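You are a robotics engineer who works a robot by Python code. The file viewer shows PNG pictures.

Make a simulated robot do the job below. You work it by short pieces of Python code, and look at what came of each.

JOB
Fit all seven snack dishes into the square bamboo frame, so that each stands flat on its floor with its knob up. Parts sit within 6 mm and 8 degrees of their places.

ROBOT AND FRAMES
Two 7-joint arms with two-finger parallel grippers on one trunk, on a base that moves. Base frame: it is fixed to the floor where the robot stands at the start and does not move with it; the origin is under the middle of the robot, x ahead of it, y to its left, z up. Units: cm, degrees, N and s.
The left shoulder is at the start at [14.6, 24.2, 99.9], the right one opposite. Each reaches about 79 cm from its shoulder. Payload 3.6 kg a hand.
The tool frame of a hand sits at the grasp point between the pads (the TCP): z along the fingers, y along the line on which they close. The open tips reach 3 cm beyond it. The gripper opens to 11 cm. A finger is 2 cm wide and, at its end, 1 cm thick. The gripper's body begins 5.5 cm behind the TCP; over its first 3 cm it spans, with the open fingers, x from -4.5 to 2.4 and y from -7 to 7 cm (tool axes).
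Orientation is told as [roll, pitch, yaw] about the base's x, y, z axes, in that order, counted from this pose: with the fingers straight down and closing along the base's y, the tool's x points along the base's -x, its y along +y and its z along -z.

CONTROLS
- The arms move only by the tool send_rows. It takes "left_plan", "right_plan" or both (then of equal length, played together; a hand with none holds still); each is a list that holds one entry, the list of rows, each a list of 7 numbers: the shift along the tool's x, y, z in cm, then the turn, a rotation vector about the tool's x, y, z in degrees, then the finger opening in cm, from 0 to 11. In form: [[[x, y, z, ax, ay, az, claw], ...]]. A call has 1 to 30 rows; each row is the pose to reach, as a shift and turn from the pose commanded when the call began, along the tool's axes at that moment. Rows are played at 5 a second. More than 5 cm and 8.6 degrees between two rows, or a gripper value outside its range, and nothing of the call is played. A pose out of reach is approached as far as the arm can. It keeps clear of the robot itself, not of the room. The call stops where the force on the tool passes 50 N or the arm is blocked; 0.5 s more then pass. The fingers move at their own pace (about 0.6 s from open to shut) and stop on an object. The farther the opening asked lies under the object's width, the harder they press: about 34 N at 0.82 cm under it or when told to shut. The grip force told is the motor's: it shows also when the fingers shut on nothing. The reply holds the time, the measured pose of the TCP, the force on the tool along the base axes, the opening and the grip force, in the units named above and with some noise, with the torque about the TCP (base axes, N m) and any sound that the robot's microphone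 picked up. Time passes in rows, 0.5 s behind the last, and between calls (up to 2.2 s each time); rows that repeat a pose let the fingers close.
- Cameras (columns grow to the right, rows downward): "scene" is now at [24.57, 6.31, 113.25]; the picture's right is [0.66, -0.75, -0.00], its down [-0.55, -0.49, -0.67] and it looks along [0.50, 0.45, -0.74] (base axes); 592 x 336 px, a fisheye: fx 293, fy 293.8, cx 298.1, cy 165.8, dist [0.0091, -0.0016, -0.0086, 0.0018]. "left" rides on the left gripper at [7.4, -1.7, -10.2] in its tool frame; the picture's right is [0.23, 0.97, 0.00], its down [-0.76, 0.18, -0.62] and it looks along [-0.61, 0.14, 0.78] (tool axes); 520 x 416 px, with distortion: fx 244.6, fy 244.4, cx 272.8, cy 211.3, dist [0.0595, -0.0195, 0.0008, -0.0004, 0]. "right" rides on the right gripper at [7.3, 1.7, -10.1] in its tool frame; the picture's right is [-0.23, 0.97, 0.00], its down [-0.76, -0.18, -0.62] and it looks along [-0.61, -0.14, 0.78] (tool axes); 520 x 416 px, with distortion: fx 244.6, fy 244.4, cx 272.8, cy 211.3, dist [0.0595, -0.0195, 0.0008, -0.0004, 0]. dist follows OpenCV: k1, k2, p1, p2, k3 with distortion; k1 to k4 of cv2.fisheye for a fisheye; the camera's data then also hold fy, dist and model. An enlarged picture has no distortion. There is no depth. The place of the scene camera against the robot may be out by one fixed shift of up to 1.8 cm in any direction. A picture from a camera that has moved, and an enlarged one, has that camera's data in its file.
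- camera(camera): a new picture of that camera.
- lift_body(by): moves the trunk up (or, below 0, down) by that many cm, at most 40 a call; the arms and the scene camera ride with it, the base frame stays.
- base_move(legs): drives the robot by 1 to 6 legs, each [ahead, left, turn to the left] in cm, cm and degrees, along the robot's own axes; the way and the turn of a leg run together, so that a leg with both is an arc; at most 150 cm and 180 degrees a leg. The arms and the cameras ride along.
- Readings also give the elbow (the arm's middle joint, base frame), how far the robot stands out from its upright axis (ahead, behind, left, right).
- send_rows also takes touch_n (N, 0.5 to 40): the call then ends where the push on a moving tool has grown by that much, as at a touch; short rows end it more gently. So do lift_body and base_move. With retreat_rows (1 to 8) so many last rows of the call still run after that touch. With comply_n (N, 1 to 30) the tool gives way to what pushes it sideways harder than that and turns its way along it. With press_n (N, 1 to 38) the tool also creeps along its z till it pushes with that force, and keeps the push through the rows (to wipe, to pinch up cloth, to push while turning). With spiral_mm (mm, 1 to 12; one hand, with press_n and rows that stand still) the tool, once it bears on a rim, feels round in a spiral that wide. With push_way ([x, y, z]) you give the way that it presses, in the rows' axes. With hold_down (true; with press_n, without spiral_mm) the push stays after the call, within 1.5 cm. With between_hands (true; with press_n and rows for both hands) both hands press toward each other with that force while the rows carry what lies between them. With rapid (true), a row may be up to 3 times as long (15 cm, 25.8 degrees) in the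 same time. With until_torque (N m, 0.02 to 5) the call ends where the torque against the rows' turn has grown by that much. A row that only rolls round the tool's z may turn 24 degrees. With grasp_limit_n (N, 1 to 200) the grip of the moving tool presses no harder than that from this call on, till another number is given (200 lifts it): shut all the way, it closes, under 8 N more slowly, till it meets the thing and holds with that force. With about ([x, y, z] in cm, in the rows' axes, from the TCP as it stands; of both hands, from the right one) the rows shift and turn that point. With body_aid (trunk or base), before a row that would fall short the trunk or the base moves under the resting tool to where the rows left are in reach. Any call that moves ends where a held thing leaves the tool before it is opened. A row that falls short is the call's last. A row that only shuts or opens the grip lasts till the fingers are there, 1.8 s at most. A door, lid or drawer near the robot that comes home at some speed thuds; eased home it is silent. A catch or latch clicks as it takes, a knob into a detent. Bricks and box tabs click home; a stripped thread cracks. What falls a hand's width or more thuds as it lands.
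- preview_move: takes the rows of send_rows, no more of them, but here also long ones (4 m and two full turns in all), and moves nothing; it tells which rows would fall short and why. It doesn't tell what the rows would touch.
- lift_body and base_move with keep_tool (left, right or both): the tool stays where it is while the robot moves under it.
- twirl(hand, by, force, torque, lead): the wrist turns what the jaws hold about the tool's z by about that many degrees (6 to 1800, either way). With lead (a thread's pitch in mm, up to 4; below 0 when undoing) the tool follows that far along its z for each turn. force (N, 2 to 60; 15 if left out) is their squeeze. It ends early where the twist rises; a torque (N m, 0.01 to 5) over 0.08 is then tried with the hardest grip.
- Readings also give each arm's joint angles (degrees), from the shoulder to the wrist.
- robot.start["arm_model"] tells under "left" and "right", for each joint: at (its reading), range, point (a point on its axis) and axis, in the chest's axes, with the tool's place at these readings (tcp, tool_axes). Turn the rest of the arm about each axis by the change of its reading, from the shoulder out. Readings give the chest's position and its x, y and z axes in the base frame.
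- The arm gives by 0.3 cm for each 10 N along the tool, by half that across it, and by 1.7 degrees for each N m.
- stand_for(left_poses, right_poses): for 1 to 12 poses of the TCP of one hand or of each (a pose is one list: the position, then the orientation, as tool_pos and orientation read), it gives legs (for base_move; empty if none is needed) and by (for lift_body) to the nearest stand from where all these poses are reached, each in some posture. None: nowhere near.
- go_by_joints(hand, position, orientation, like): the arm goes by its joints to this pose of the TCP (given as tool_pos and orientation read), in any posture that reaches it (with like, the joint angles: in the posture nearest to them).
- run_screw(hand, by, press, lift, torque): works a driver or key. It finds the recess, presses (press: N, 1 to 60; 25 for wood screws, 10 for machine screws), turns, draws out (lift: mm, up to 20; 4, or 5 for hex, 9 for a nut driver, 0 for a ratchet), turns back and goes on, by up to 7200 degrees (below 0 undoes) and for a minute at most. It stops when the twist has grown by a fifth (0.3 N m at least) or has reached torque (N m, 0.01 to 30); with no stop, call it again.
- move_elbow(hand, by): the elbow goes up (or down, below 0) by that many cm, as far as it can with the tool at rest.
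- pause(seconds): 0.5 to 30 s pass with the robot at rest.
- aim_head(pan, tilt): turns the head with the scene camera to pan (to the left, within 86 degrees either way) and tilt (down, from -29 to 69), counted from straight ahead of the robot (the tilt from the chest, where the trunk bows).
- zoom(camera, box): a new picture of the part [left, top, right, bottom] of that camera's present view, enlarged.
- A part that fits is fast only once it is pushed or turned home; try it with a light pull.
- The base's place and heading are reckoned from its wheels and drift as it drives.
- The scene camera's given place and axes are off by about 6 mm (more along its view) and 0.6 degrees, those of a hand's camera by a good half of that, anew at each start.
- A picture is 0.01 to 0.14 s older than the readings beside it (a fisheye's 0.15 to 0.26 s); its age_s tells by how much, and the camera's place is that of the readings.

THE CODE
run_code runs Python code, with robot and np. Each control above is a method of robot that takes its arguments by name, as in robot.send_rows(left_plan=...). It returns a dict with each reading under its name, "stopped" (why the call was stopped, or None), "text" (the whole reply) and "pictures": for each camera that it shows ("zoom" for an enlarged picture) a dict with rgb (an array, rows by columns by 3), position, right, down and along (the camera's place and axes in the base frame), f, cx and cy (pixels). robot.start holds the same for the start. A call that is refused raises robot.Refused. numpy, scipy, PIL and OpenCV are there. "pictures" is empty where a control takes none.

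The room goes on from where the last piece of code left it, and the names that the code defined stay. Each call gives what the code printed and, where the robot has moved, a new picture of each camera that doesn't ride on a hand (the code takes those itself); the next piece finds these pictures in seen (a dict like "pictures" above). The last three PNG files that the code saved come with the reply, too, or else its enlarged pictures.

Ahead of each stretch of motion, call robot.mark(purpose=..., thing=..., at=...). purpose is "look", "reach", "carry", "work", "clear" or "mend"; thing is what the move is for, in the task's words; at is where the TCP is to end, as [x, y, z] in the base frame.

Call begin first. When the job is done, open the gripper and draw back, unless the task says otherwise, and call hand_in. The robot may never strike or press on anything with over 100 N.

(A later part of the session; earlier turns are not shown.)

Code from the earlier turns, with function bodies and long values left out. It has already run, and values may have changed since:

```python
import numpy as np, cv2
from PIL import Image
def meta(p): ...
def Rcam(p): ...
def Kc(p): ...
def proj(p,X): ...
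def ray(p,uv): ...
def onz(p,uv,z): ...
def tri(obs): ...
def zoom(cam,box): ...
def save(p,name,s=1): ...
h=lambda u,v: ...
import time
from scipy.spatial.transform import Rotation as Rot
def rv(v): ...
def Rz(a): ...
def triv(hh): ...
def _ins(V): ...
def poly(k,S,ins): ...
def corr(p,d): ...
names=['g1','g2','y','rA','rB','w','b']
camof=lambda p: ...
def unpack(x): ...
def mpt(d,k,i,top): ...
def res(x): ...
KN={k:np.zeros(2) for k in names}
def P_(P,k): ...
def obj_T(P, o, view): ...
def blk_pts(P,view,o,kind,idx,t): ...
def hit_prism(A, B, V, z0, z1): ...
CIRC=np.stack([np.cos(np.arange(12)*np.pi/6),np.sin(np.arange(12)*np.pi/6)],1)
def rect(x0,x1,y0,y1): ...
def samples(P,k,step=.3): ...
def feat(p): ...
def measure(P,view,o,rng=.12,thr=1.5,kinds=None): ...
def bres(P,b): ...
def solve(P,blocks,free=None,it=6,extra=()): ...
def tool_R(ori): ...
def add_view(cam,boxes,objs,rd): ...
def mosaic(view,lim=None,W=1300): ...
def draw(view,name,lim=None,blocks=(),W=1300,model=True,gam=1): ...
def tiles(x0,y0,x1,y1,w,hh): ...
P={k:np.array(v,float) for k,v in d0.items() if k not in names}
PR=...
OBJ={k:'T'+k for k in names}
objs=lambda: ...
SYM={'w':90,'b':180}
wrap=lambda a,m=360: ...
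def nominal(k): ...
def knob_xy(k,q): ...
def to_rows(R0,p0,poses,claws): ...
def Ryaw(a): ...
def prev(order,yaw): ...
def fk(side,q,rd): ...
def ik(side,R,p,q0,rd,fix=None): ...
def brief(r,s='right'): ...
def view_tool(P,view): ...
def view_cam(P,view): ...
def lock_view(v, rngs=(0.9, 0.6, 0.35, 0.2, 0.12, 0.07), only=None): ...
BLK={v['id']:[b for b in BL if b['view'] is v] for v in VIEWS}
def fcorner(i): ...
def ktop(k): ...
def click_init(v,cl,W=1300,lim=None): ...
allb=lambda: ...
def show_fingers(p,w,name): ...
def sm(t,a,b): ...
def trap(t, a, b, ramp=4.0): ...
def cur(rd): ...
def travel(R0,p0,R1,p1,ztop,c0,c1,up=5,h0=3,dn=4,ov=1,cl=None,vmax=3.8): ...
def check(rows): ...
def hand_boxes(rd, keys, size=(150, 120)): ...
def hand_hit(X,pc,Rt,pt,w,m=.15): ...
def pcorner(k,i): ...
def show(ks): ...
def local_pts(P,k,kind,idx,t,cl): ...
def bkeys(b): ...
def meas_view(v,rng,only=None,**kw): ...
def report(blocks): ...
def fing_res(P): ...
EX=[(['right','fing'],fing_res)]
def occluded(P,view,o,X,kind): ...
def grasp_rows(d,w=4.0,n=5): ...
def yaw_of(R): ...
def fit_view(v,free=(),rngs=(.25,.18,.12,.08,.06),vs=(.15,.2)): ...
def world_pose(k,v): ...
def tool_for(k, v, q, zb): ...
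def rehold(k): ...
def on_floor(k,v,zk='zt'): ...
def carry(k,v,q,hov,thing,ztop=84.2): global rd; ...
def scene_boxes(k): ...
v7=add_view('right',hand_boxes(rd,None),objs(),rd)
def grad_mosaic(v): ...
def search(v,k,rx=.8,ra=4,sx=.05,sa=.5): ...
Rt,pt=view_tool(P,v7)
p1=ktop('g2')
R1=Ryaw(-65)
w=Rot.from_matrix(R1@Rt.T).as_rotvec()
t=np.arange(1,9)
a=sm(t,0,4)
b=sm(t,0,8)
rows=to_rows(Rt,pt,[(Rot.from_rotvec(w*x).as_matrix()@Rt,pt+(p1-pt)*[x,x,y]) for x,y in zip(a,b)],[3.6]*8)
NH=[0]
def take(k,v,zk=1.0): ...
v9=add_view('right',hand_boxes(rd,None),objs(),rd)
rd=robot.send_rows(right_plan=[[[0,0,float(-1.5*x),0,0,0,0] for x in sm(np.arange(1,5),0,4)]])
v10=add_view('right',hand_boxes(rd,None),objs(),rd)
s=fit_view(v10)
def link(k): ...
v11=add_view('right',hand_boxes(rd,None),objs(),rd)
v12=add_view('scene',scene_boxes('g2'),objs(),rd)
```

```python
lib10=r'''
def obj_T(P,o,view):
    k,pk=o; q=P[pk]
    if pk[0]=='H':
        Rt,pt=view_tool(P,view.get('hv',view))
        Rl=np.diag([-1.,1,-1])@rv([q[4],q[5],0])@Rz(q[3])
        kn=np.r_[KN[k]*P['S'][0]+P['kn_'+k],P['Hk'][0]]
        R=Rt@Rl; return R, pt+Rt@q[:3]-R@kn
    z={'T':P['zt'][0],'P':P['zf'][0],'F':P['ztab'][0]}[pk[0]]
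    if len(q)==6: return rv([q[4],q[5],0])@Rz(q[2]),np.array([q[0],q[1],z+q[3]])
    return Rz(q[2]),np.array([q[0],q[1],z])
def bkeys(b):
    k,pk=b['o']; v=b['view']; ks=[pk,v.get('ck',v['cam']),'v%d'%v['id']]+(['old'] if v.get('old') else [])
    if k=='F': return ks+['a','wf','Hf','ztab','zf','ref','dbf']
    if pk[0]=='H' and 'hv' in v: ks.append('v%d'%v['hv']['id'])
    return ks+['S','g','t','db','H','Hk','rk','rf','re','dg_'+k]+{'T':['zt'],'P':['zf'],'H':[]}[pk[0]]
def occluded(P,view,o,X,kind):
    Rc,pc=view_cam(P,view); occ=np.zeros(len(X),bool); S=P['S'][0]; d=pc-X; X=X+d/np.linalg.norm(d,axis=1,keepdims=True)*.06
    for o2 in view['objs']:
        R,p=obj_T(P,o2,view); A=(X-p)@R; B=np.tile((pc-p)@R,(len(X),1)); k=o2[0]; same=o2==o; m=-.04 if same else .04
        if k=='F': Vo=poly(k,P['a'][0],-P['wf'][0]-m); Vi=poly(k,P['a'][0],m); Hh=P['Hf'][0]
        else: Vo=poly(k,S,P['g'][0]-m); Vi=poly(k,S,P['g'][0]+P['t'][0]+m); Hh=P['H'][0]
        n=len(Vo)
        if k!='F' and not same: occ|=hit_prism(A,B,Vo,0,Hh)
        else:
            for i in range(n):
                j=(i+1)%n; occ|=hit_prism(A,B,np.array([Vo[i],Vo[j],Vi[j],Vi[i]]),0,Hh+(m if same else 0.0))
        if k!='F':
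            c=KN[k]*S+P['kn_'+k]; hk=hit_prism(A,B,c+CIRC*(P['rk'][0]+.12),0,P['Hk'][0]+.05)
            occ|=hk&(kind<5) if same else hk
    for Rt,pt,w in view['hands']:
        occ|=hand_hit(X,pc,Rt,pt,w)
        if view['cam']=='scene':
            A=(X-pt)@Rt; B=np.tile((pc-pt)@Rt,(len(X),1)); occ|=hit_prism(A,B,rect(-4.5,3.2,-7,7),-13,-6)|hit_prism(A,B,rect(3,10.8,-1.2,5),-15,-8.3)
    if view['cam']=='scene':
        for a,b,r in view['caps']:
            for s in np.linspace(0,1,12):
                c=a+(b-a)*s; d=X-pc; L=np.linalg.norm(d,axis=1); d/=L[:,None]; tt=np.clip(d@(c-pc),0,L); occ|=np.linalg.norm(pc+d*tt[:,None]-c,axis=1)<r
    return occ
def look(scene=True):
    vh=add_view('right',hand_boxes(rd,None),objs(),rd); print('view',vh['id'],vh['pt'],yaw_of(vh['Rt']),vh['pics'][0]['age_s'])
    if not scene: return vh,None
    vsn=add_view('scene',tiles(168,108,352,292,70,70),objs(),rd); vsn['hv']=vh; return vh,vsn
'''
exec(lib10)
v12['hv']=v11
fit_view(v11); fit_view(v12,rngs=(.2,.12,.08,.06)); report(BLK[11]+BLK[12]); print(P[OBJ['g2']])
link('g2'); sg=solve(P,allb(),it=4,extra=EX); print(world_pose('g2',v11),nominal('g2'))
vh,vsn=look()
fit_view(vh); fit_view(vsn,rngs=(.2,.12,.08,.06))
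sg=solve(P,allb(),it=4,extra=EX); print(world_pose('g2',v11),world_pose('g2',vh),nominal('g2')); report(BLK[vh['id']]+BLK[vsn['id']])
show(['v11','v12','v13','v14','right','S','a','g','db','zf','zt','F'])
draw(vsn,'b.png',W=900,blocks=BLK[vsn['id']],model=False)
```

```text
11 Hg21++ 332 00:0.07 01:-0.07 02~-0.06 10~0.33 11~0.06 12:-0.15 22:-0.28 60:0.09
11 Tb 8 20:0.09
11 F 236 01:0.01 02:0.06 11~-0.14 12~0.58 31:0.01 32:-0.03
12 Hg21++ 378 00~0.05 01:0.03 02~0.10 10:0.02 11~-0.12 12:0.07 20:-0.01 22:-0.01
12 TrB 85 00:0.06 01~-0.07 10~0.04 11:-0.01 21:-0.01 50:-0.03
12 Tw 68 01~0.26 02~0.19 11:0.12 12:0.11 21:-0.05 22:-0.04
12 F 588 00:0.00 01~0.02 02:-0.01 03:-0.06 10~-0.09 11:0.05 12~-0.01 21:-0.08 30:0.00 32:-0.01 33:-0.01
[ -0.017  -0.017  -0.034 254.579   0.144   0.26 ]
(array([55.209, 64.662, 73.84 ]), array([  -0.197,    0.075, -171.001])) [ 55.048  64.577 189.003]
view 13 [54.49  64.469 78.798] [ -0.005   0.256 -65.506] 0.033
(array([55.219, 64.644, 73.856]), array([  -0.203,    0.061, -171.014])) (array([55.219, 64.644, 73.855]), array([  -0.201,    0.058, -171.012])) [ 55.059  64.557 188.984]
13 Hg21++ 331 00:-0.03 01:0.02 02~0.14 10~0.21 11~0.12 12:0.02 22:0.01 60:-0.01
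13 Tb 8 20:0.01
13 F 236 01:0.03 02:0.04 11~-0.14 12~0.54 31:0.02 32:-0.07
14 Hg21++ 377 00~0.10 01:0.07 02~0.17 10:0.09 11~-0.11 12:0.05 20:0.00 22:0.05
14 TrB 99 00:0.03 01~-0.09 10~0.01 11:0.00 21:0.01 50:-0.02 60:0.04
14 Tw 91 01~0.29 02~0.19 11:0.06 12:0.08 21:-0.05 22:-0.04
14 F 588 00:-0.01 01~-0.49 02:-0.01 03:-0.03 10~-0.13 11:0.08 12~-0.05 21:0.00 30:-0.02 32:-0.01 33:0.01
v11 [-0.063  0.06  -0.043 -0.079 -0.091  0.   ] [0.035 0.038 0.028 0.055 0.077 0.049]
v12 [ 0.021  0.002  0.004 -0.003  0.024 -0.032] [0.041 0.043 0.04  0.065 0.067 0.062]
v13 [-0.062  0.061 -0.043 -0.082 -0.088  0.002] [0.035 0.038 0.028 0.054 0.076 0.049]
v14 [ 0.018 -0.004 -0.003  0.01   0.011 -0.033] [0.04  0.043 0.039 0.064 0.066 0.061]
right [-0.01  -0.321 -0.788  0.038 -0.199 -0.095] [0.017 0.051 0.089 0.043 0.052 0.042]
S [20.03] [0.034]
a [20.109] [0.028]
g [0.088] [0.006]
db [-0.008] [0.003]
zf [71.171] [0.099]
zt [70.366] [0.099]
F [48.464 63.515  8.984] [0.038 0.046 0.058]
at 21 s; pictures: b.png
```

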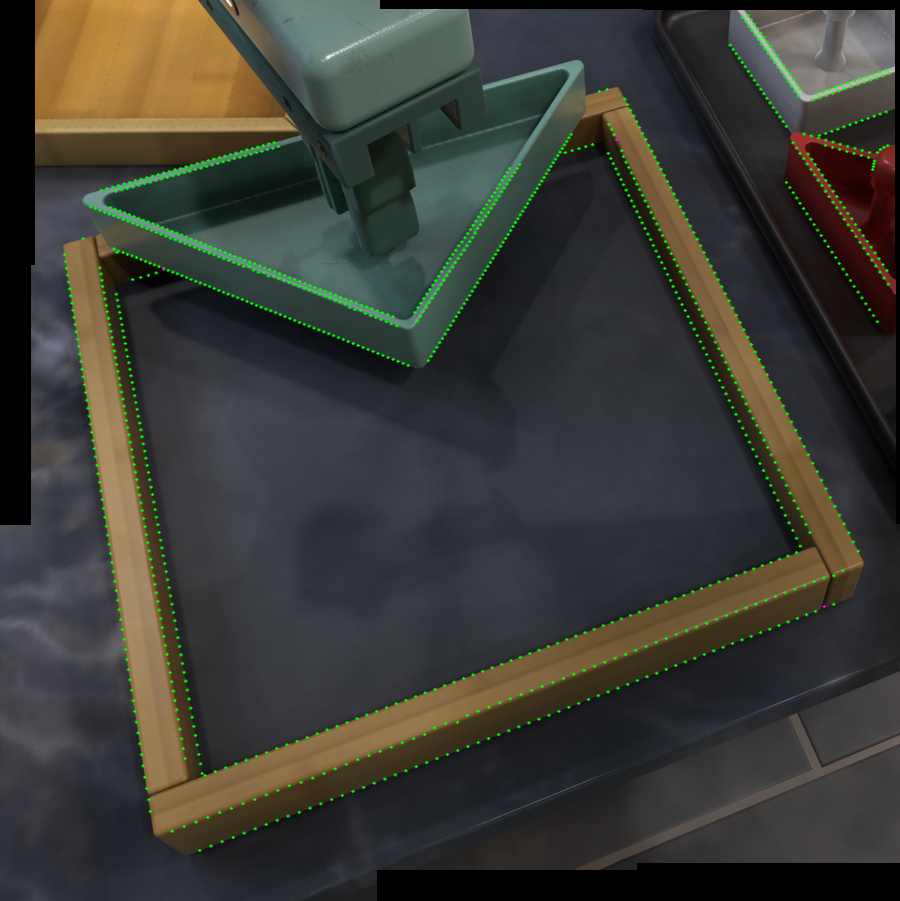

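```python
BLK.pop(11); BLK.pop(12)
lib11=r'''
def lower_rows(k,v,q,zend,n=8,na=3,side=None):
    Rt,pt=view_tool(P,v); R1,p1=tool_for(k,v,q,P['zf'][0]+zend); w=Rot.from_matrix(R1@Rt.T).as_rotvec(); t=np.arange(1,n+1); a=sm(t,0,na); b=sm(t,0,n)
    e=np.zeros((n,3))
    if side is not None: e[:,:2]=(a*(1-sm(t,n-4,n-1)))[:,None]*np.asarray(side)
    print('shift',p1-pt,'turn',np.degrees(w))
    return to_rows(Rt,pt,[(Rot.from_rotvec(w*x).as_matrix()@Rt,pt+(p1-pt)*[x,x,y]+s) for x,y,s in zip(a,b,e)],[0]*n)
def settle(k,full=True,lk=True):
    global sg
    vh,vsn=look(); fit_view(vh); fit_view(vsn,rngs=(.2,.12,.08,.06),free=['v%d'%vh['id']] if False else [])
    fr=['v%d'%vh['id'],'v%d'%vsn['id'],OBJ[k]]
    for rng in(.1,.06):
        solve(P,BLK[vh['id']]+BLK[vsn['id']],free=fr)
        for v in(vh,vsn): BLK[v['id']]=meas_view(v,rng)
    solve(P,BLK[vh['id']]+BLK[vsn['id']],free=fr); dH=P[OBJ[k]]-P[OBJ[k][:-1]]; print('in-hand change',dH)
    if lk and abs(dH[:3]).max()<.03 and abs(dH[3])<.2 and abs(dH[4:]).max()<.35: link(k)
    sg=solve(P,allb(),it=3,extra=EX); report([b for b in BLK[vh['id']]+BLK[vsn['id']] if b['o'][1][0]!='T'])
    p,e=world_pose(k,vh); print('dish',p-[0,0,P['zf'][0]],e,'nominal',nominal(k)); return vh,vsn
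def both(vh,vsn,name='a.png',W=760):
    draw(vh,'/tmp/_1.jpg',W=W+150); draw(vsn,'/tmp/_2.jpg',W=W); a=Image.open('/tmp/_1.jpg'); b=Image.open('/tmp/_2.jpg'); im=Image.new('RGB',(a.width+b.width,max(a.height,b.height))); im.paste(a,(0,0)); im.paste(b,(a.width,0)); im.save(name)
'''
exec(lib11)
sg=solve(P,allb(),it=3,extra=EX)
rows=lower_rows('g2',vh,nominal('g2'),.15,side=(-.1,-.016))
rd=robot.send_rows(right_plan=[rows],touch_n=4); brief(rd); rehold('g2')
t0=time.time(); vh,vsn=settle('g2'); print(time.time()-t0); both(vh,vsn)
```

```text
shift [-0.159 -0.069 -2.536] turn [-0.206  0.036  0.004]
stopped: None | t 23.0 [54.26, 64.54, 76.2] [-0.3, 0.1, -65.7] F [0.3, -1.0, -0.4] T [0.02, 0.01, 0.01] w 1.3 gf 33.8 q [103.0, 20.4, -88.3, 94.4, -132.0, 108.9, -65.5] el [48.31, 36.17, 95.92] chest [11.3, 62.39, 100.49] base [-1.18, 60.33, 10.2] {"right joints allow a turn about the tool's z of": [250.0, -110.0]}
view 15 [54.163 64.428 76.095] [ -0.38   -0.184 -65.655] 0.049
in-hand change [ 0.017  0.008 -0.035  0.152  0.082 -0.181]
15 Hg21+++ 329 00:-0.07 01:-0.11 02~0.02 10~0.67 11~0.02 12:-0.01 22:0.02 51:-0.24 60:-0.09
15 F 206 01:0.04 02:0.02 03:0.23 11~-0.19 12~0.58 31:-0.04 32:0.01
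16 Hg21+++ 356 00~-0.01 01:0.02 02~-0.00 10:0.02 11~-0.06 12:-0.11 20:-0.05 22:-0.22
16 F 601 00:0.02 01~-0.41 02:-0.02 03:-0.03 10~-0.13 11:0.14 12~-0.06 21:0.06 30:0.00 32:-0.02
dish [55.073 64.564  0.183] [   0.088   -0.133 -171.114] nominal [ 55.009  64.567 189.05 ]
18.71409845352173
at 23 s; pictures: scene, a.png
```

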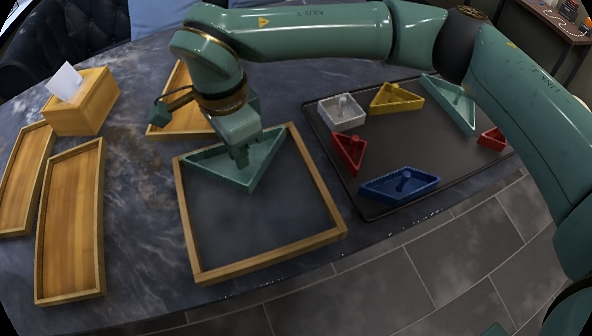

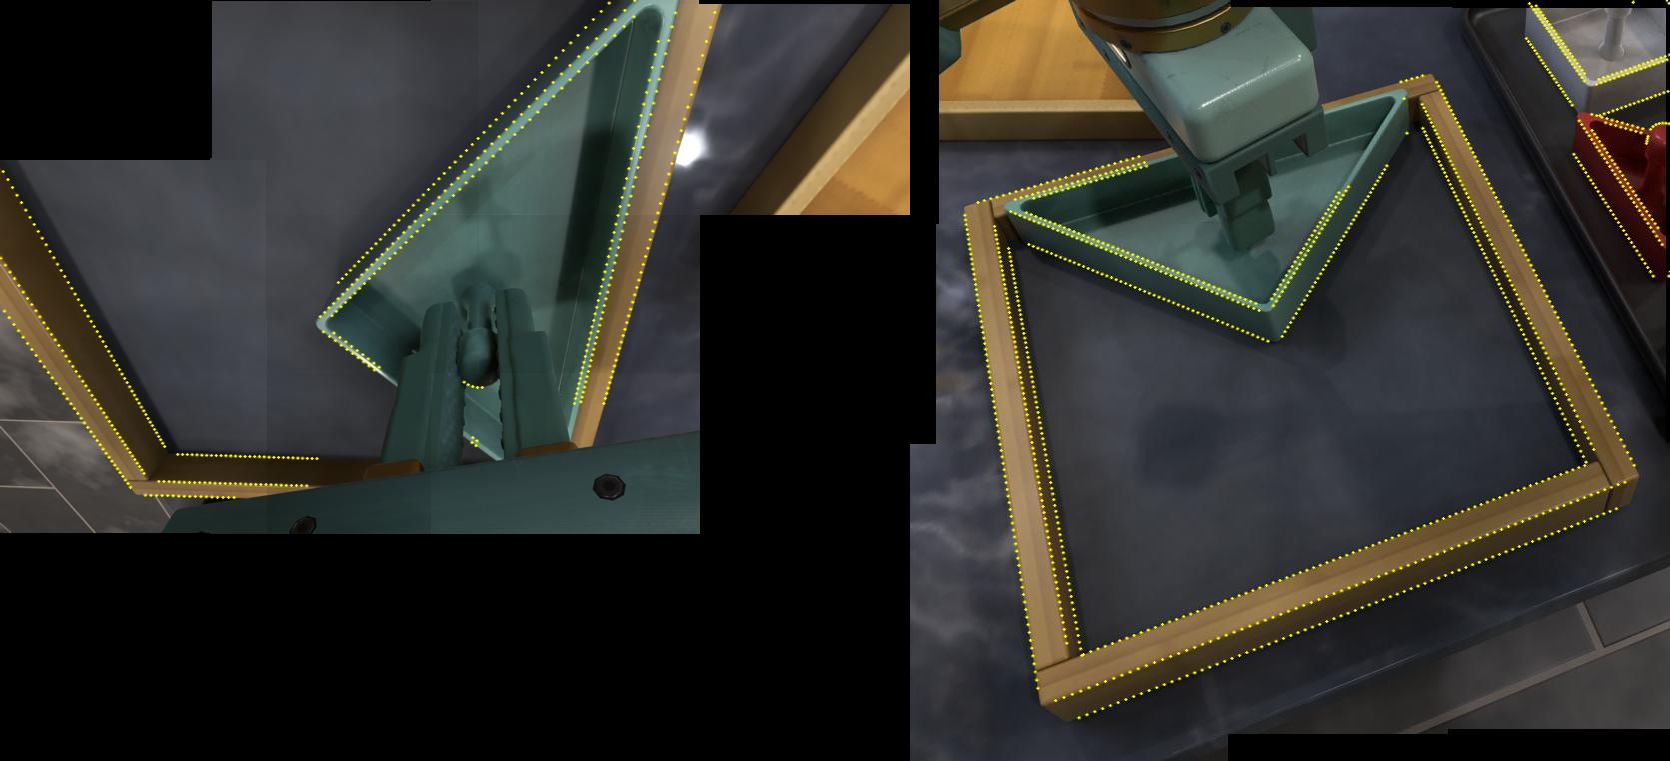

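```python
lib12=r'''
LAB={'g1':'second large green snack dish','g2':'first large green snack dish','rA':'first small red snack dish','rB':'second small red snack dish','b':'blue snack dish','y':'yellow snack dish','w':'white square snack dish'}
def release(k,v,q,rise,w=3.4):
    global rd
    rows=lower_rows(k,v,q,-.06,n=2,na=1); last=rows[-1][:6]; rows+=[last+[0],last+[w]]
    rows+=[[last[0],last[1],last[2]-rise*float(x),*last[3:],w] for x in sm(np.arange(1,5),0,4)]
    Rt,pt=view_tool(P,v); robot.mark(purpose='clear',thing=LAB[k],at=[*map(float,pt+Rt@rows[-1][:3])])
    rd=robot.send_rows(right_plan=[rows]); brief(rd); P['P'+k]=np.array(q,float); OBJ[k]='P'+k
def reach(k,yaw,zk,above=1.5,w=3.6):
    global rd
    Rt,pt=cur(rd); p1=ktop(k)+[0,0,zk]; rows=travel(Rt,pt,Ryaw(yaw),p1+[0,0,above],82.5,rd['right_grip_width'],w,up=4,h0=0,dn=5,ov=2); 
    for r_ in rows: r_[6]=w
    print(check(rows)); pv=robot.preview_move(right_plan=[rows])['text']; assert 'every row' in pv,pv
    robot.mark(purpose='reach',thing=LAB[k],at=[*map(float,p1)]); rd=robot.send_rows(right_plan=[rows]); brief(rd)
def survey(new=()):
    global sg
    vh,vsn=look(); fit_view(vh); fit_view(vsn,rngs=(.2,.12,.08,.06),free=['P'+k for k in new])
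    sg=solve(P,allb(),it=3,extra=EX); report(BLK[vh['id']]+[b for b in BLK[vsn['id']] if b['o'][1][0]!='T'])
    for k in names:
        if OBJ[k][0]=='P': d=P[OBJ[k]]-nominal(k); print(k,'off (frame axes)',Rz(-P[OBJ['F']][2])[:2,:2]@d[:2],round(wrap(d[2],SYM.get(k,360)),2))
    return vh,vsn
'''
exec(lib12)
p,e=world_pose('g2',vh); q=np.r_[p[:2],nominal('g2')[2]]
release('g2',vh,q,4.5,w=3.6)
if rd['stopped'] is None:
    reach('g1',-65,0.)
vh,vsn=survey(['g2']); both(vh,vsn); Rt,pt=view_tool(P,vh); print('knob in tool',Rt.T@(ktop('g1')-pt),yaw_of(Rt))
```

```text
shift [-0.01  -0.011 -0.245] turn [ 0.107 -0.118  0.163]
stopped: None | t 25.2 [54.04, 64.47, 80.41] [0.2, 0.1, -65.5] F [-0.6, 0.7, -0.2] T [-0.01, 0.0, -0.04] w 3.62 gf 0.0 q [108.0, 20.9, -87.2, 95.8, -129.3, 112.3, -66.3] el [48.41, 35.75, 98.64] chest [11.29, 62.39, 100.49] base [-1.18, 60.33, 10.2] {"right joints allow a turn about the tool's z of": [260.0, -110.0]}
(19, np.float64(3.73), np.float64(0.04))
stopped: None | t 29.5 [62.45, 16.14, 76.79] [-0.3, -0.1, -65.0] F [0.0, -1.0, 0.7] T [-0.01, 0.0, 0.01] w 3.62 gf 0.1 q [107.7, 73.2, -93.6, 76.7, -120.7, 100.8, -132.6] el [34.07, 12.55, 99.28] chest [11.28, 62.37, 100.5] base [-1.18, 60.33, 10.2] {"right joints allow a turn about the tool's z of": [310.0, -40.0]}
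view 17 [62.569 16.278 76.84 ] [ -0.23   -0.257 -64.828] 0.029
17 Tg1 311 00:-0.01 01~0.23 02:-0.09 10~-0.05 11:-0.09 12~0.51 21:0.01 50:-0.17 51:0.05 60:0.01
17 TrA 149 00:0.09 01~-0.24 02:-0.22 10~0.06 11:-0.11 12~0.24 21:0.11 50:-0.06 51:0.01 60:-0.03
18 Pg2 381 00~0.25 01:0.08 02~0.21 10:0.02 11~-0.03 12:0.23 20:0.03 22:0.03 50:0.06 51:-0.09 60:0.09
18 F 639 00:-0.01 01~-0.47 02:-0.01 03:-0.01 10~-0.16 11:0.10 12~-0.06 21:-0.01 30:-0.01 32:-0.02
g2 off (frame axes) [ 0.038 -0.014] 0.08
knob in tool [ 0.141 -0.157  1.559] [ -0.147  -0.234 -64.917]
at 29 s; pictures: scene, a.png
```

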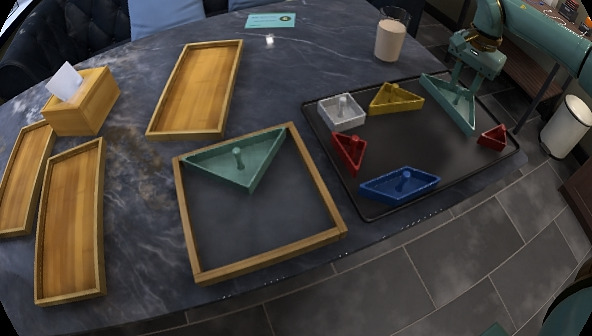

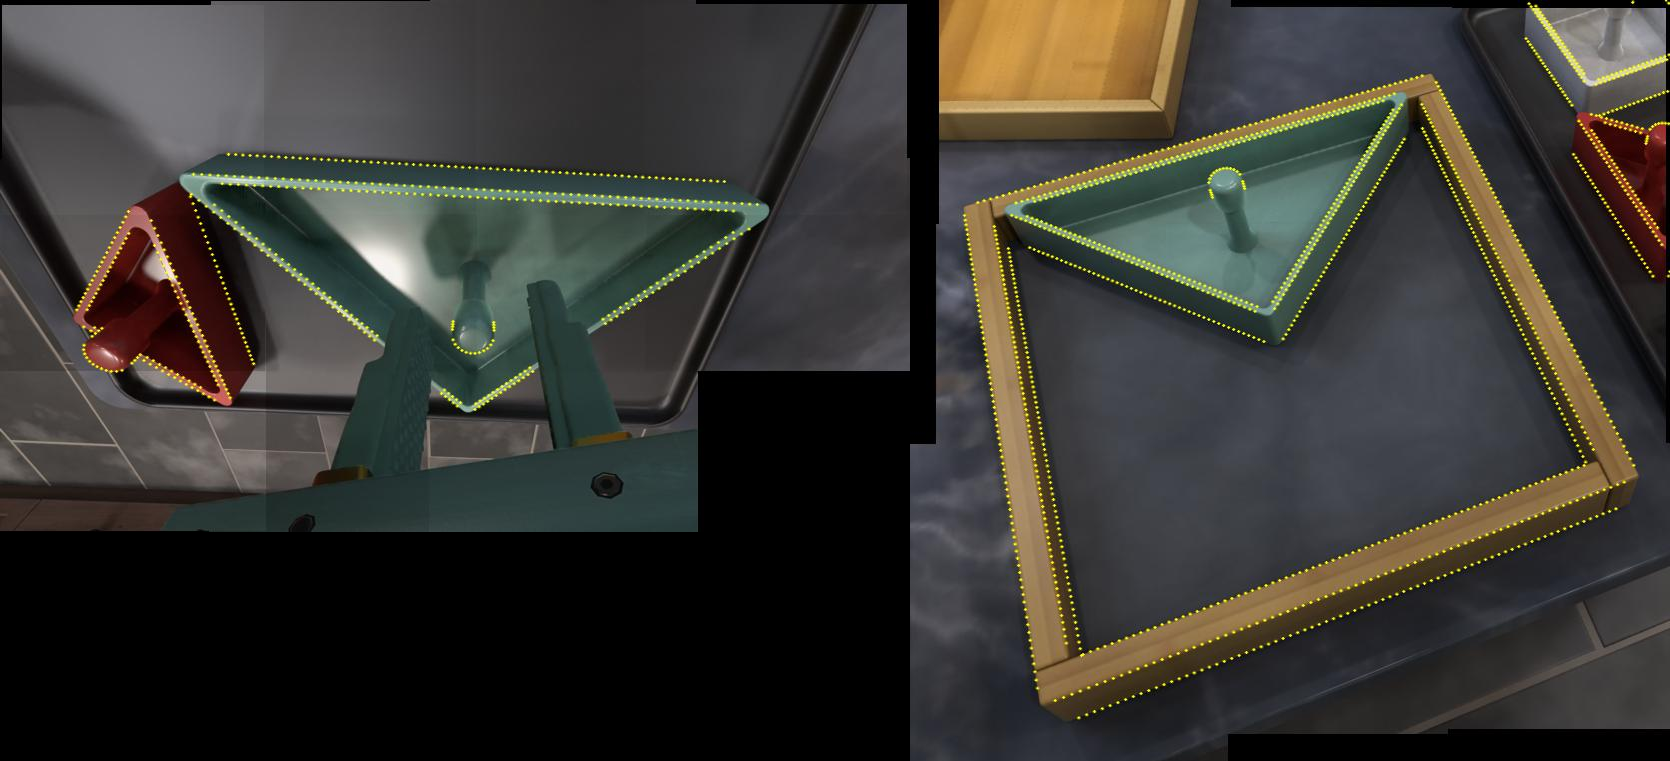

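```python
lib13=r'''
def grasp(k,v,zk,n=3):
    global rd,sg
    Rt,pt=view_tool(P,v); p1=ktop(k)+[0,0,zk]; R1=Ryaw(yaw_of(Rt)[2]); w=Rot.from_matrix(R1@Rt.T).as_rotvec(); t=np.arange(1,n+1); a=sm(t,0,n-1); b=sm(t,0,n)
    rows=to_rows(Rt,pt,[(Rot.from_rotvec(w*x).as_matrix()@Rt,pt+(p1-pt)*[x,x,y]) for x,y in zip(a,b)],[3.6]*n); rows.append(rows[-1][:6]+[0])
    rd=robot.send_rows(right_plan=[rows]); brief(rd); before=P[OBJ[k]].copy(); take(k,v,zk)
    vh,_=look(False); fit_view(vh); report(BLK[vh['id']]); p,e=world_pose(k,vh); print('in hand',P[OBJ[k]],'dish',p-[0,0,P['zt'][0]],e,'before',before); return vh
def carry(k,v,q,hov,thing,ztop=84.2):
    global rd
    Rt,pt=view_tool(P,v); R1,p1=tool_for(k,v,q,P['zf'][0]+hov); rows=travel(Rt,pt,R1,p1,ztop,0,0,up=7,h0=5); print(check(rows),p1,yaw_of(R1))
    pv=robot.preview_move(right_plan=[rows])['text']; assert 'every row' in pv,pv
    robot.mark(purpose='carry',thing=thing,at=[*map(float,p1-[0,0,hov])])
    rd=robot.send_rows(right_plan=[rows]); brief(rd); rehold(k)
'''
exec(lib13)
vg=grasp('g1',vh,0.); draw(vg,'a.png',W=900)
```

```text
stopped: None | t 30.8 [62.3, 16.24, 75.32] [0.0, 0.3, -64.9] F [0.7, -1.0, 0.4] T [0.0, 0.08, -0.03] w 1.33 gf 34.0 q [105.3, 73.3, -93.3, 76.6, -119.1, 97.8, -131.5] el [34.15, 12.46, 98.51] chest [11.29, 62.37, 100.5] base [-1.18, 60.33, 10.2] {"right joints allow a turn about the tool's z of": [310.0, -40.0]}
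view 19 [62.401 16.411 75.211] [  0.05    0.214 -64.96 ] 0.045
19 Hg12 423 00:0.02 01~0.28 02:-0.05 10~-0.03 11:-0.06 12~0.55 21:-0.01 60:-0.16
19 TrA 148 00:0.04 01~-0.22 02:0.05 10~0.03 11:-0.15 12~0.28 21:0.11 50:-0.03 51:0.04 60:-0.06
in hand [  0.012  -0.023  -0.004 -16.024   0.107  -0.034] dish [62.18  17.103 -0.031] [  0.013   0.218 -80.937] before [ 62.233  17.12  -80.935]
at 31 s; pictures: scene, a.png
```

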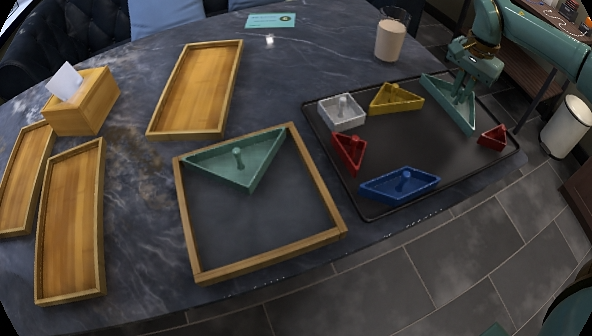

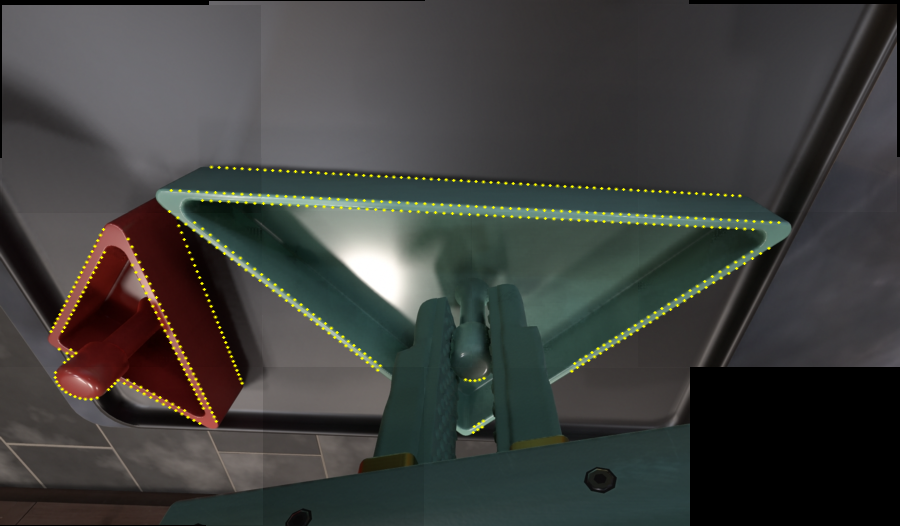

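```python
EX.append(on_floor('g1',vg)); sg=solve(P,allb(),it=2,extra=EX)
carry('g1',vg,nominal('g1'),3.1,LAB['g1'],ztop=82.8)
if rd['stopped'] is None:
    vh,vsn=settle('g1'); both(vh,vsn)
```

```text
(26, np.float64(3.64), np.float64(0.0)) [47.515 69.288 79.136] [ -0.009   0.181 -64.888]
stopped: None | t 36.5 [47.53, 69.25, 79.12] [0.0, 0.3, -65.0] F [-1.1, 0.5, -1.4] T [-0.03, -0.01, 0.01] w 1.32 gf 34.0 q [106.0, 12.9, -88.0, 100.7, -130.5, 111.7, -53.6] el [48.52, 40.17, 97.57] chest [11.37, 62.31, 100.6] base [-1.18, 60.33, 10.2] {"right joints allow a turn about the tool's z of": [240.0, -130.0]}
view 20 [47.645 69.396 79.21 ] [ -0.073   0.174 -64.955] 0.025
in-hand change [-0.012 -0.016  0.017  0.002  0.027  0.117]
20 Hg12+ 423 00:0.02 01~0.16 02:0.01 10~0.01 11:0.18 12~0.54 21:0.03 60:-0.07
20 Pg2 57 01:-0.04 11~-0.04
20 F 375 00~0.12 01:0.02 03:0.02 10:-0.04 11~-0.12 20:-0.04 31:-0.02
21 Hg12+ 250 01:-0.52 02~0.06 11~0.05 12:0.02 22:0.03
21 Pg2 167 00~0.14 01:0.05 10:0.02 11~0.04 20:0.00 22:0.00
21 F 459 00:0.01 01~-0.49 02:-0.01 03:-0.02 11:0.07 12~-0.04 21:-0.01 30:0.03 32:-0.01
dish [47.419 70.14   3.073] [ -0.023  -0.037 -81.014] nominal [ 47.379  70.117 279.046]
at 36 s; pictures: scene, a.png
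```

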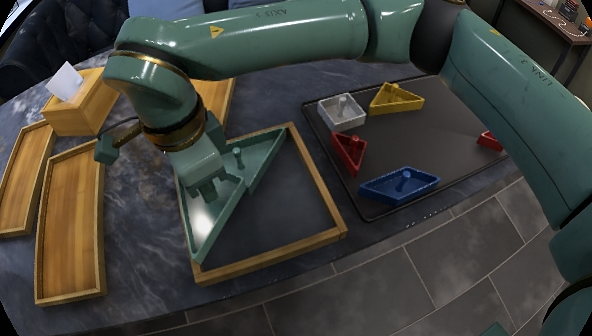

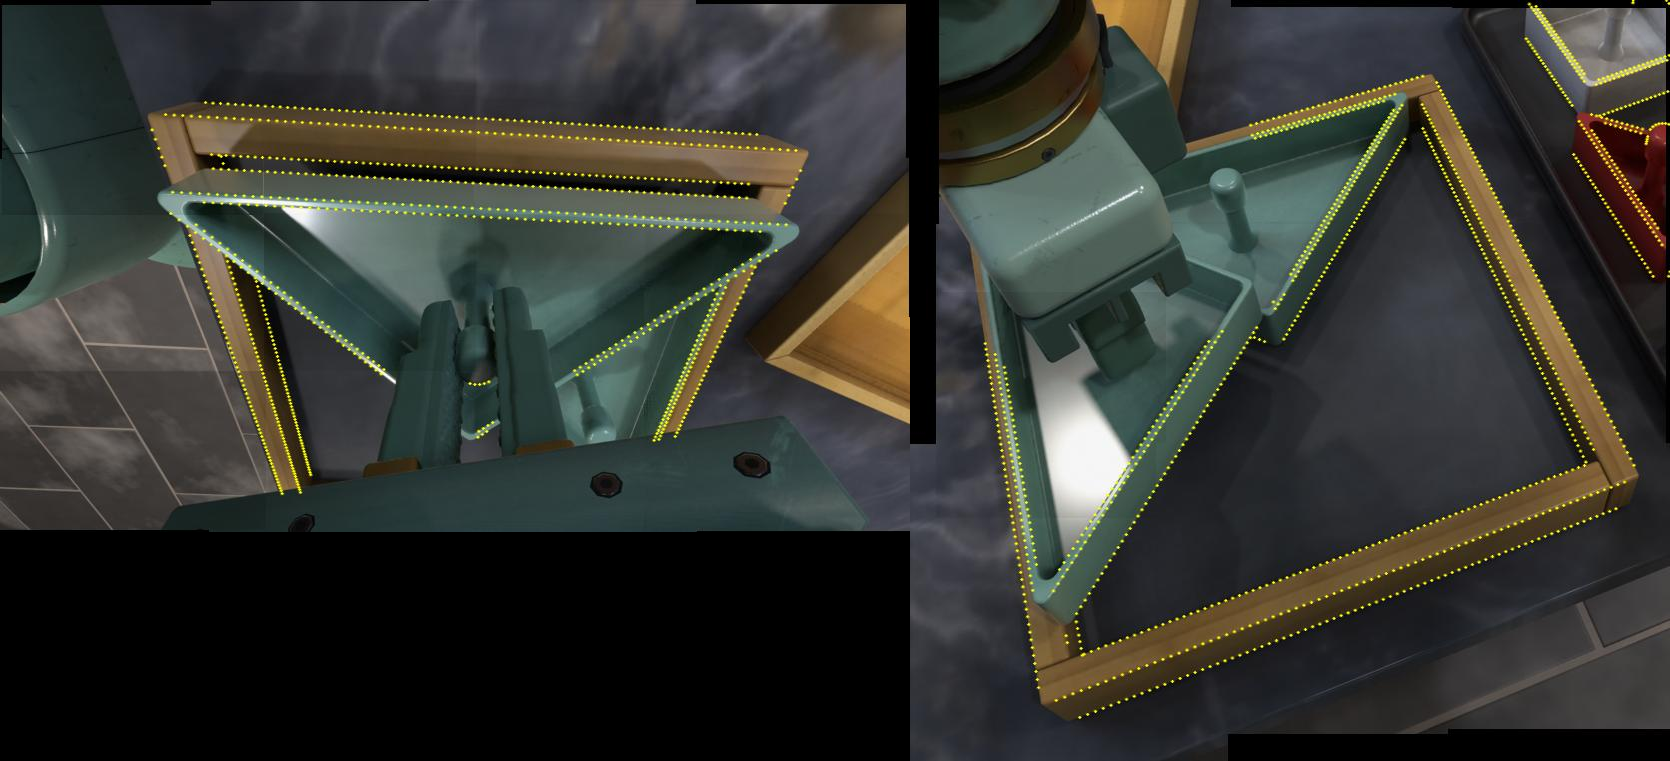

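```python
lib14=r'''
def core(k,q,r=.25): return poly(k,P['S'][0],P['g'][0]+P['db'][0]+r)@Rz(q[2])[:2,:2].T+q[:2]
def pdist(A,B):
    sep=-1e9; d=1e9
    for U,V in((A,B),(B,A)):
        E=np.roll(U,-1,0)-U; L=np.linalg.norm(E,axis=1); E=E/L[:,None]; N=np.c_[E[:,1],-E[:,0]]; W=V[None]-U[:,None]
        sep=max(sep,(W*N[:,None]).sum(2).min(1).max()); t=np.clip((W*E[:,None]).sum(2),0,L[:,None]); d=min(d,np.linalg.norm(W-t[...,None]*E[:,None],axis=2).min())
    return d if sep>0 else sep
def gaps(k,q,lim=.6):
    F=P[OBJ['F']]; A=core(k,q); L=(A-F[:2])@Rz(F[2])[:2,:2]; a=P['a'][0]/2-.25
    g={'+x':a-L[:,0].max(),'-x':a+L[:,0].min(),'+y':a-L[:,1].max(),'-y':a+L[:,1].min()}
    for j in names:
        if j!=k and OBJ[j][0]=='P': g[j]=pdist(A,core(j,P[OBJ[j]]))-.5
    return {j:round(float(x),3) for j,x in g.items() if x<lim}
def fr(x,y): return Rz(P[OBJ['F']][2])[:2,:2]@[x,y]
def held(k,v): p,e=world_pose(k,v); return np.r_[p[:2],e[2]]
'''
exec(lib14)
q=nominal('g1'); q[:2]+=fr(.02,.02); print(gaps('g1',q),gaps('g1',held('g1',vh))); show(['S','a','g','db'])
rows=lower_rows('g1',vh,q,.15,n=9,na=2,side=fr(-.12,-.05))
rd=robot.send_rows(right_plan=[rows],touch_n=4); brief(rd); rehold('g1')
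vh,vsn=settle('g1'); both(vh,vsn); print(gaps('g1',held('g1',vh)))
```

```text
{'+x': 0.568, '+y': 0.102, 'g2': 0.179} {'+x': 0.541, '+y': 0.096, 'g2': 0.151}
S [20.027] [0.027]
a [20.112] [0.021]
g [0.087] [0.006]
db [-0.008] [0.003]
shift [-0.024 -0.003 -2.924] turn [ 0.04  -0.017  0.06 ]
stopped: None | t 38.7 [47.49, 69.2, 76.2] [0.0, 0.3, -64.9] F [0.4, 0.2, -1.6] T [-0.01, -0.02, 0.02] w 1.32 gf 33.7 q [102.2, 13.0, -89.0, 100.4, -133.7, 109.9, -53.1] el [48.09, 40.41, 95.52] chest [11.38, 62.31, 100.6] base [-1.18, 60.33, 10.2] {"right joints allow a turn about the tool's z of": [240.0, -130.0]}
view 22 [47.504 69.344 76.14 ] [ -0.085   0.098 -64.912] 0.04
in-hand change [ 0.022  0.047 -0.058  0.109  0.011  0.427]
22 Hg12++ 329 00:-0.02 01~-0.04 02:-0.03 10~-0.12 11:-0.05 12~0.14 60:0.02
22 Pg2 100 01:0.04 02~-0.06 11~0.04 12:-0.22
22 F 363 00~0.20 01:0.00 03:-0.04 10:0.04 11~-0.13 20:0.01 31:-0.02
23 Hg12++ 240 01:-0.07 02~0.06 11~0.41 12:-0.09 22:-0.07
23 Pg2 159 00~0.14 01:0.03 10:0.01 11~0.02 20:0.01
23 F 457 00:-0.00 01~-0.46 02:-0.02 03:-0.02 11:0.11 12~-0.05 21:0.03 32:-0.01
dish [47.392 70.152  0.16 ] [ -0.282   0.295 -80.876] nominal [ 47.375  70.116 279.05 ]
{'+x': 0.572, '+y': 0.079, 'g2': 0.207}
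at 39 s; pictures: scene, a.png
```

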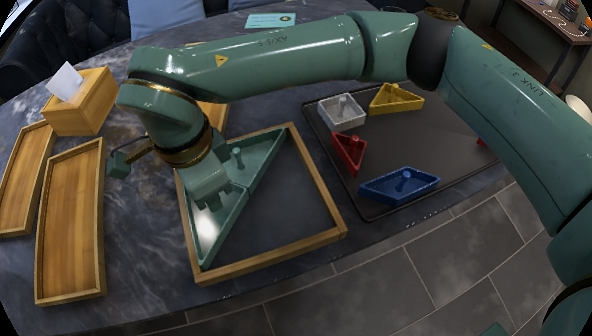

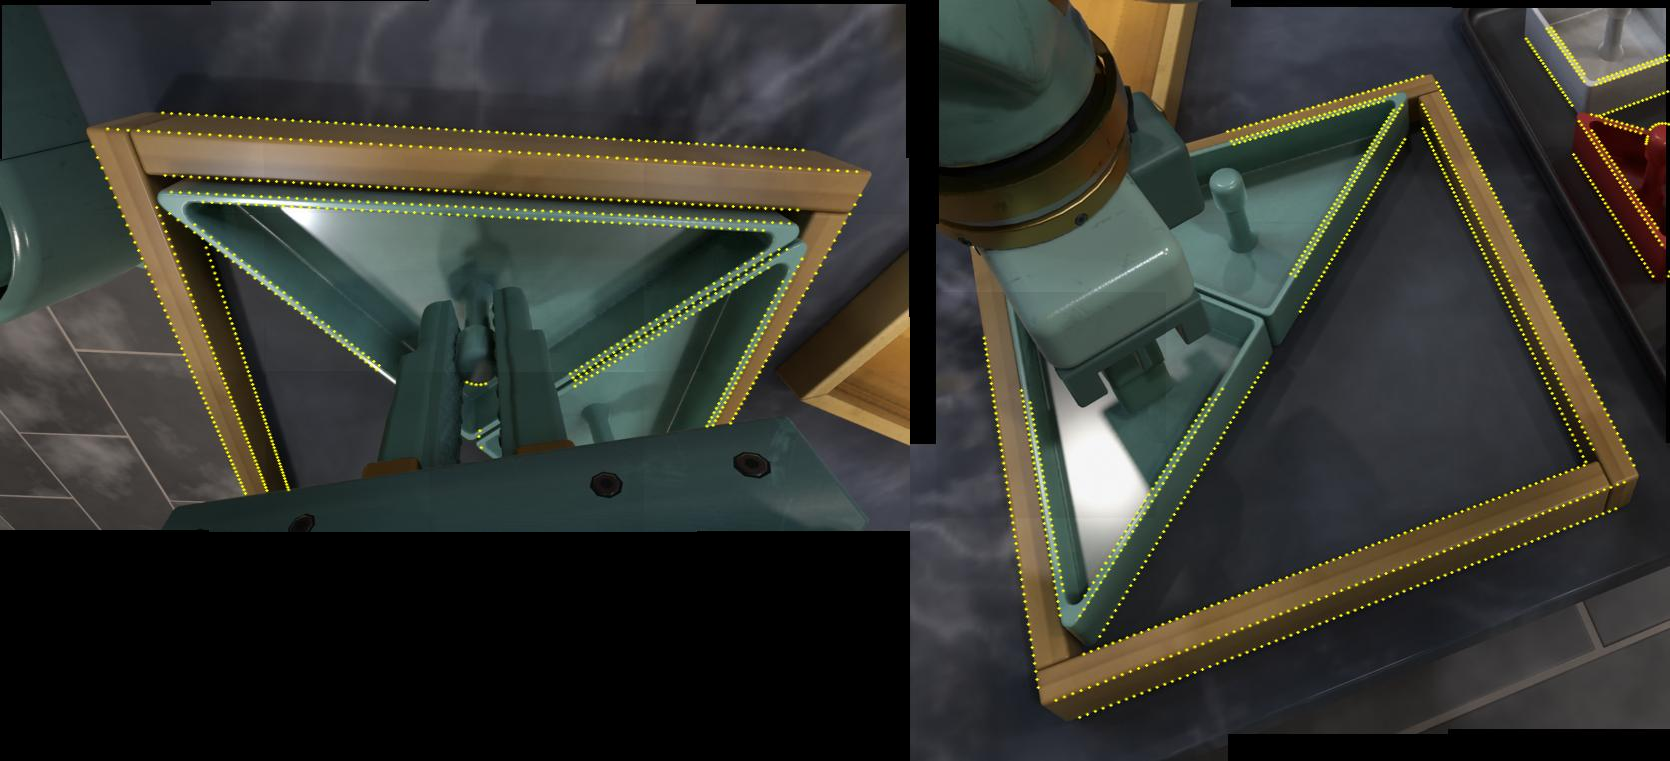

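```python
link('g1'); sg=solve(P,allb(),it=2,extra=EX); print(world_pose('g1',vh),gaps('g1',held('g1',vh)))
q=nominal('g1'); q[:2]+=fr(.02,.02)
release('g1',vh,q,4.5,w=3.6)
if rd['stopped'] is None:
    reach('rA',-65,.85)
vh,vsn=survey(['g1']); both(vh,vsn); Rt,pt=view_tool(P,vh); print('knob in tool',Rt.T@(ktop('rA')-pt),yaw_of(Rt))
```

```text
(array([47.397, 70.131, 71.259]), array([ -0.367,   0.01 , -81.002])) {'+x': 0.567, '+y': 0.115, 'g2': 0.17}
shift [-0.038  0.012 -0.188] turn [ 0.048 -0.364  0.059]
stopped: None | t 41.0 [47.32, 69.24, 80.58] [0.0, 0.1, -64.8] F [-0.4, 0.3, 0.0] T [0.01, -0.03, 0.05] w 3.63 gf 0.0 q [107.4, 12.9, -87.0, 101.1, -130.1, 113.3, -54.2] el [48.37, 40.3, 98.43] chest [11.37, 62.31, 100.6] base [-1.18, 60.33, 10.2] {"right joints allow a turn about the tool's z of": [240.0, -130.0]}
(21, np.float64(3.74), np.float64(0.01))
stopped: None | t 45.6 [50.25, 12.84, 77.49] [0.4, -0.1, -65.0] F [-0.7, -0.6, -0.6] T [0.02, 0.0, -0.01] w 3.63 gf 0.0 q [104.0, 97.2, -90.0, 102.9, -121.3, 99.7, -129.9] el [21.76, 8.06, 100.01] chest [11.25, 62.31, 100.49] base [-1.18, 60.33, 10.2] {"right joints allow a turn about the tool's z of": [300.0, -40.0]}
view 24 [50.392 13.147 77.452] [  0.301  -0.24  -64.984] 0.037
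24 TrA 135 00:-0.08 01:-0.08 02~0.00 10~0.07 11~0.05 12:0.02 22:0.01 50:0.09 51:-0.05 60:0.05
25 Pg1 339 00:0.01 01:0.12 02~0.08 10~0.33 11~0.46 12:0.18 22:0.05 50:-0.05 51:-0.00 60:0.02
25 Pg2 339 00~0.21 01:0.03 02~-0.05 10:-0.01 11~-0.06 12:0.22 20:0.01 50:0.08 51:-0.07 60:0.05
25 F 511 00:-0.06 01~0.13 02:-0.01 03:-0.01 11:0.08 12~-0.06 21:-0.02 32:-0.01
g1 off (frame axes) [-0.002  0.016] 0.07
g2 off (frame axes) [ 0.033 -0.018] 0.06
knob in tool [ 0.005 -0.218  2.243] [  0.34   -0.303 -64.969]
at 46 s; pictures: scene, a.png
```

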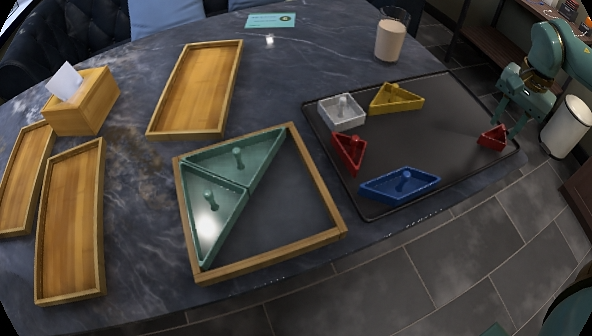

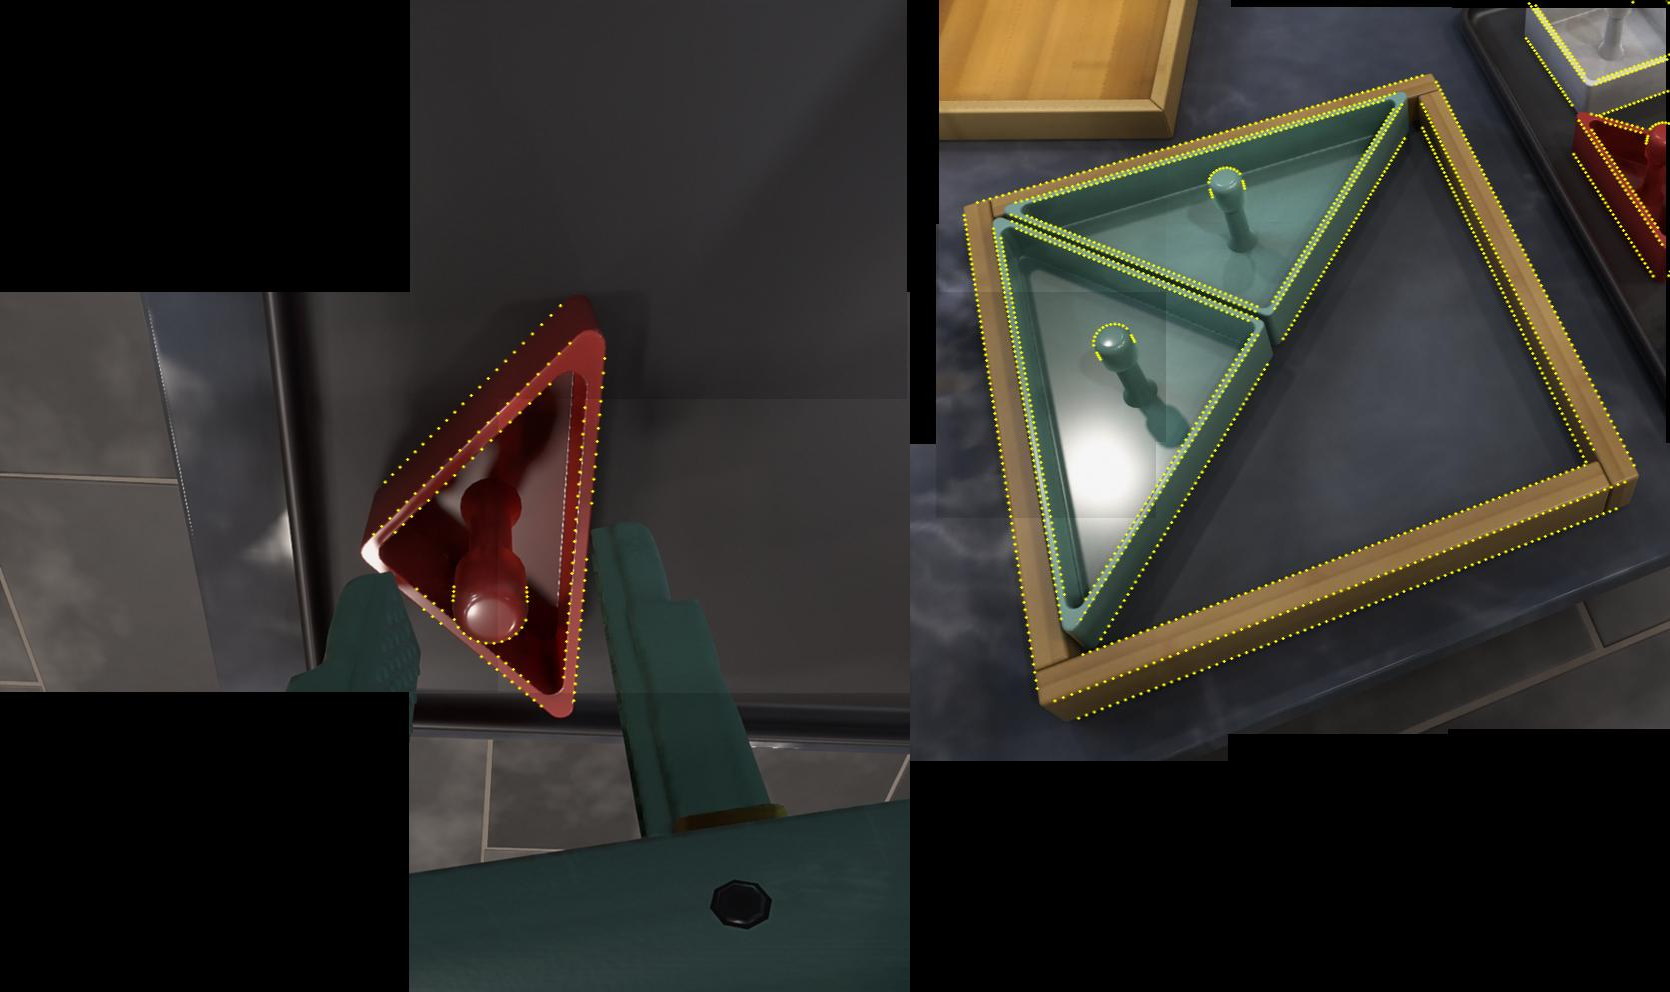

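```python
def both(vh,vsn,name='a.png'):
    draw(vh,'/tmp/_1.bmp',lim=[-.9,-.85,.9,.3],W=900); draw(vsn,'/tmp/_2.bmp',W=620); a=Image.open('/tmp/_1.bmp'); b=Image.open('/tmp/_2.bmp'); im=Image.new('RGB',(a.width+b.width,max(a.height,b.height))); im.paste(a,(0,0)); im.paste(b,(a.width,0)); im.save(name)
def pick_and_carry(k,v,zk,q,hov=3.1):
    global sg,vg,vh,vsn
    vg=grasp(k,v,zk); p,e=world_pose(k,vg)
    ok=rd['stopped'] is None and 1.15<rd['right_grip_width']<1.45 and rd['right_grip_force']>28 and abs(e[:2]).max()<1.2 and abs(P[OBJ[k]][:2]).max()<.25
    if not ok: print('grip needs a look'); draw(vg,'a.png',W=900); return
    EX.append(on_floor(k,vg)); sg=solve(P,allb(),it=2,extra=EX)
    carry(k,vg,q,hov,LAB[k],ztop=82.8+zk)
    if rd['stopped'] is None:
        vh,vsn=settle(k); both(vh,vsn); print(gaps(k,held(k,vh)),gaps(k,nominal(k)))
pick_and_carry('rA',vh,.85,nominal('rA'))
```

```text
stopped: None | t 47.0 [50.1, 12.85, 76.15] [-0.1, 0.2, -64.9] F [0.3, 0.0, 0.4] T [0.05, 0.01, 0.02] w 1.28 gf 34.4 q [102.7, 96.8, -91.5, 102.3, -120.2, 96.8, -128.8] el [21.98, 8.12, 99.86] chest [11.25, 62.31, 100.49] base [-1.18, 60.33, 10.2] {"right joints allow a turn about the tool's z of": [300.0, -40.0]}
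view 26 [50.122 12.892 76.051] [ -0.114   0.179 -65.003] 0.036
26 HrA3 108 01:-0.01 02~0.04 11~0.08 12:-0.00 22:-0.00
in hand [ -0.031  -0.002   0.864 255.92   -0.597  -0.12 ] dish [50.47  12.921 -0.066] [   0.116   -0.704 -169.083] before [ 50.585  13.012 191.19 ]
(24, np.float64(3.65), np.float64(7.02)) [48.904 60.608 79.975] [  -0.083    0.13  -156.979]
stopped: None | t 52.3 [48.93, 60.52, 80.16] [-0.3, 0.2, -156.7] F [-0.7, -0.3, -1.5] T [0.0, -0.01, -0.02] w 1.28 gf 34.2 q [101.9, 28.7, -81.4, 112.7, -135.9, 119.1, 29.6] el [47.47, 31.38, 95.78] chest [11.26, 62.27, 100.52] base [-1.18, 60.33, 10.2] {"right joints allow a turn about the tool's z of": [160.0, -210.0]}
view 27 [49.018 60.54  80.065] [  -0.333   -0.042 -156.742] 0.05
in-hand change [-0.011  0.007  0.003  0.072 -0.361  0.128]
27 Pg1 292 00~0.02 01:0.16 02:0.19 10:-0.05 11~0.09 12~0.01 50:-0.31 51:0.01 60:0.04
27 Pg2 172 00:0.24 02:0.11 10~0.04 12~0.13 50:-0.17 51:0.18 60:-0.08
27 HrA3+ 119 00:-0.04 01:-0.09 02~0.13 11~0.31 12:-0.09 22:-0.00 60:-0.02
27 F 301 00:-0.09 01:-0.12 02:0.06 11~-0.03 12~-0.10 31:-0.15 32:0.01
28 Pg1 319 00:-0.01 01:0.06 02~0.07 10~0.36 11~0.42 12:0.24 22:0.02 50:-0.09 51:0.00 60:0.03
28 Pg2 74 01:0.02 02~0.18 11~-0.09 12:0.18 20:-0.03
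28 HrA3+ 98 00~0.02 01:0.03 02:0.04 10:-0.03 11~0.09 20:0.05
28 F 427 00:-0.02 01~0.19 02:-0.01 03:-0.00 11:0.09 12~-0.07 21:-0.01 32:0.00
dish [49.105 60.191  3.161] [ 0.388 -0.517 99.285] nominal [48.931 60.25  99.065]
{'g1': 0.567, 'g2': 0.105} {'g1': 0.468, 'g2': 0.166}
at 52 s; pictures: scene, a.png
```

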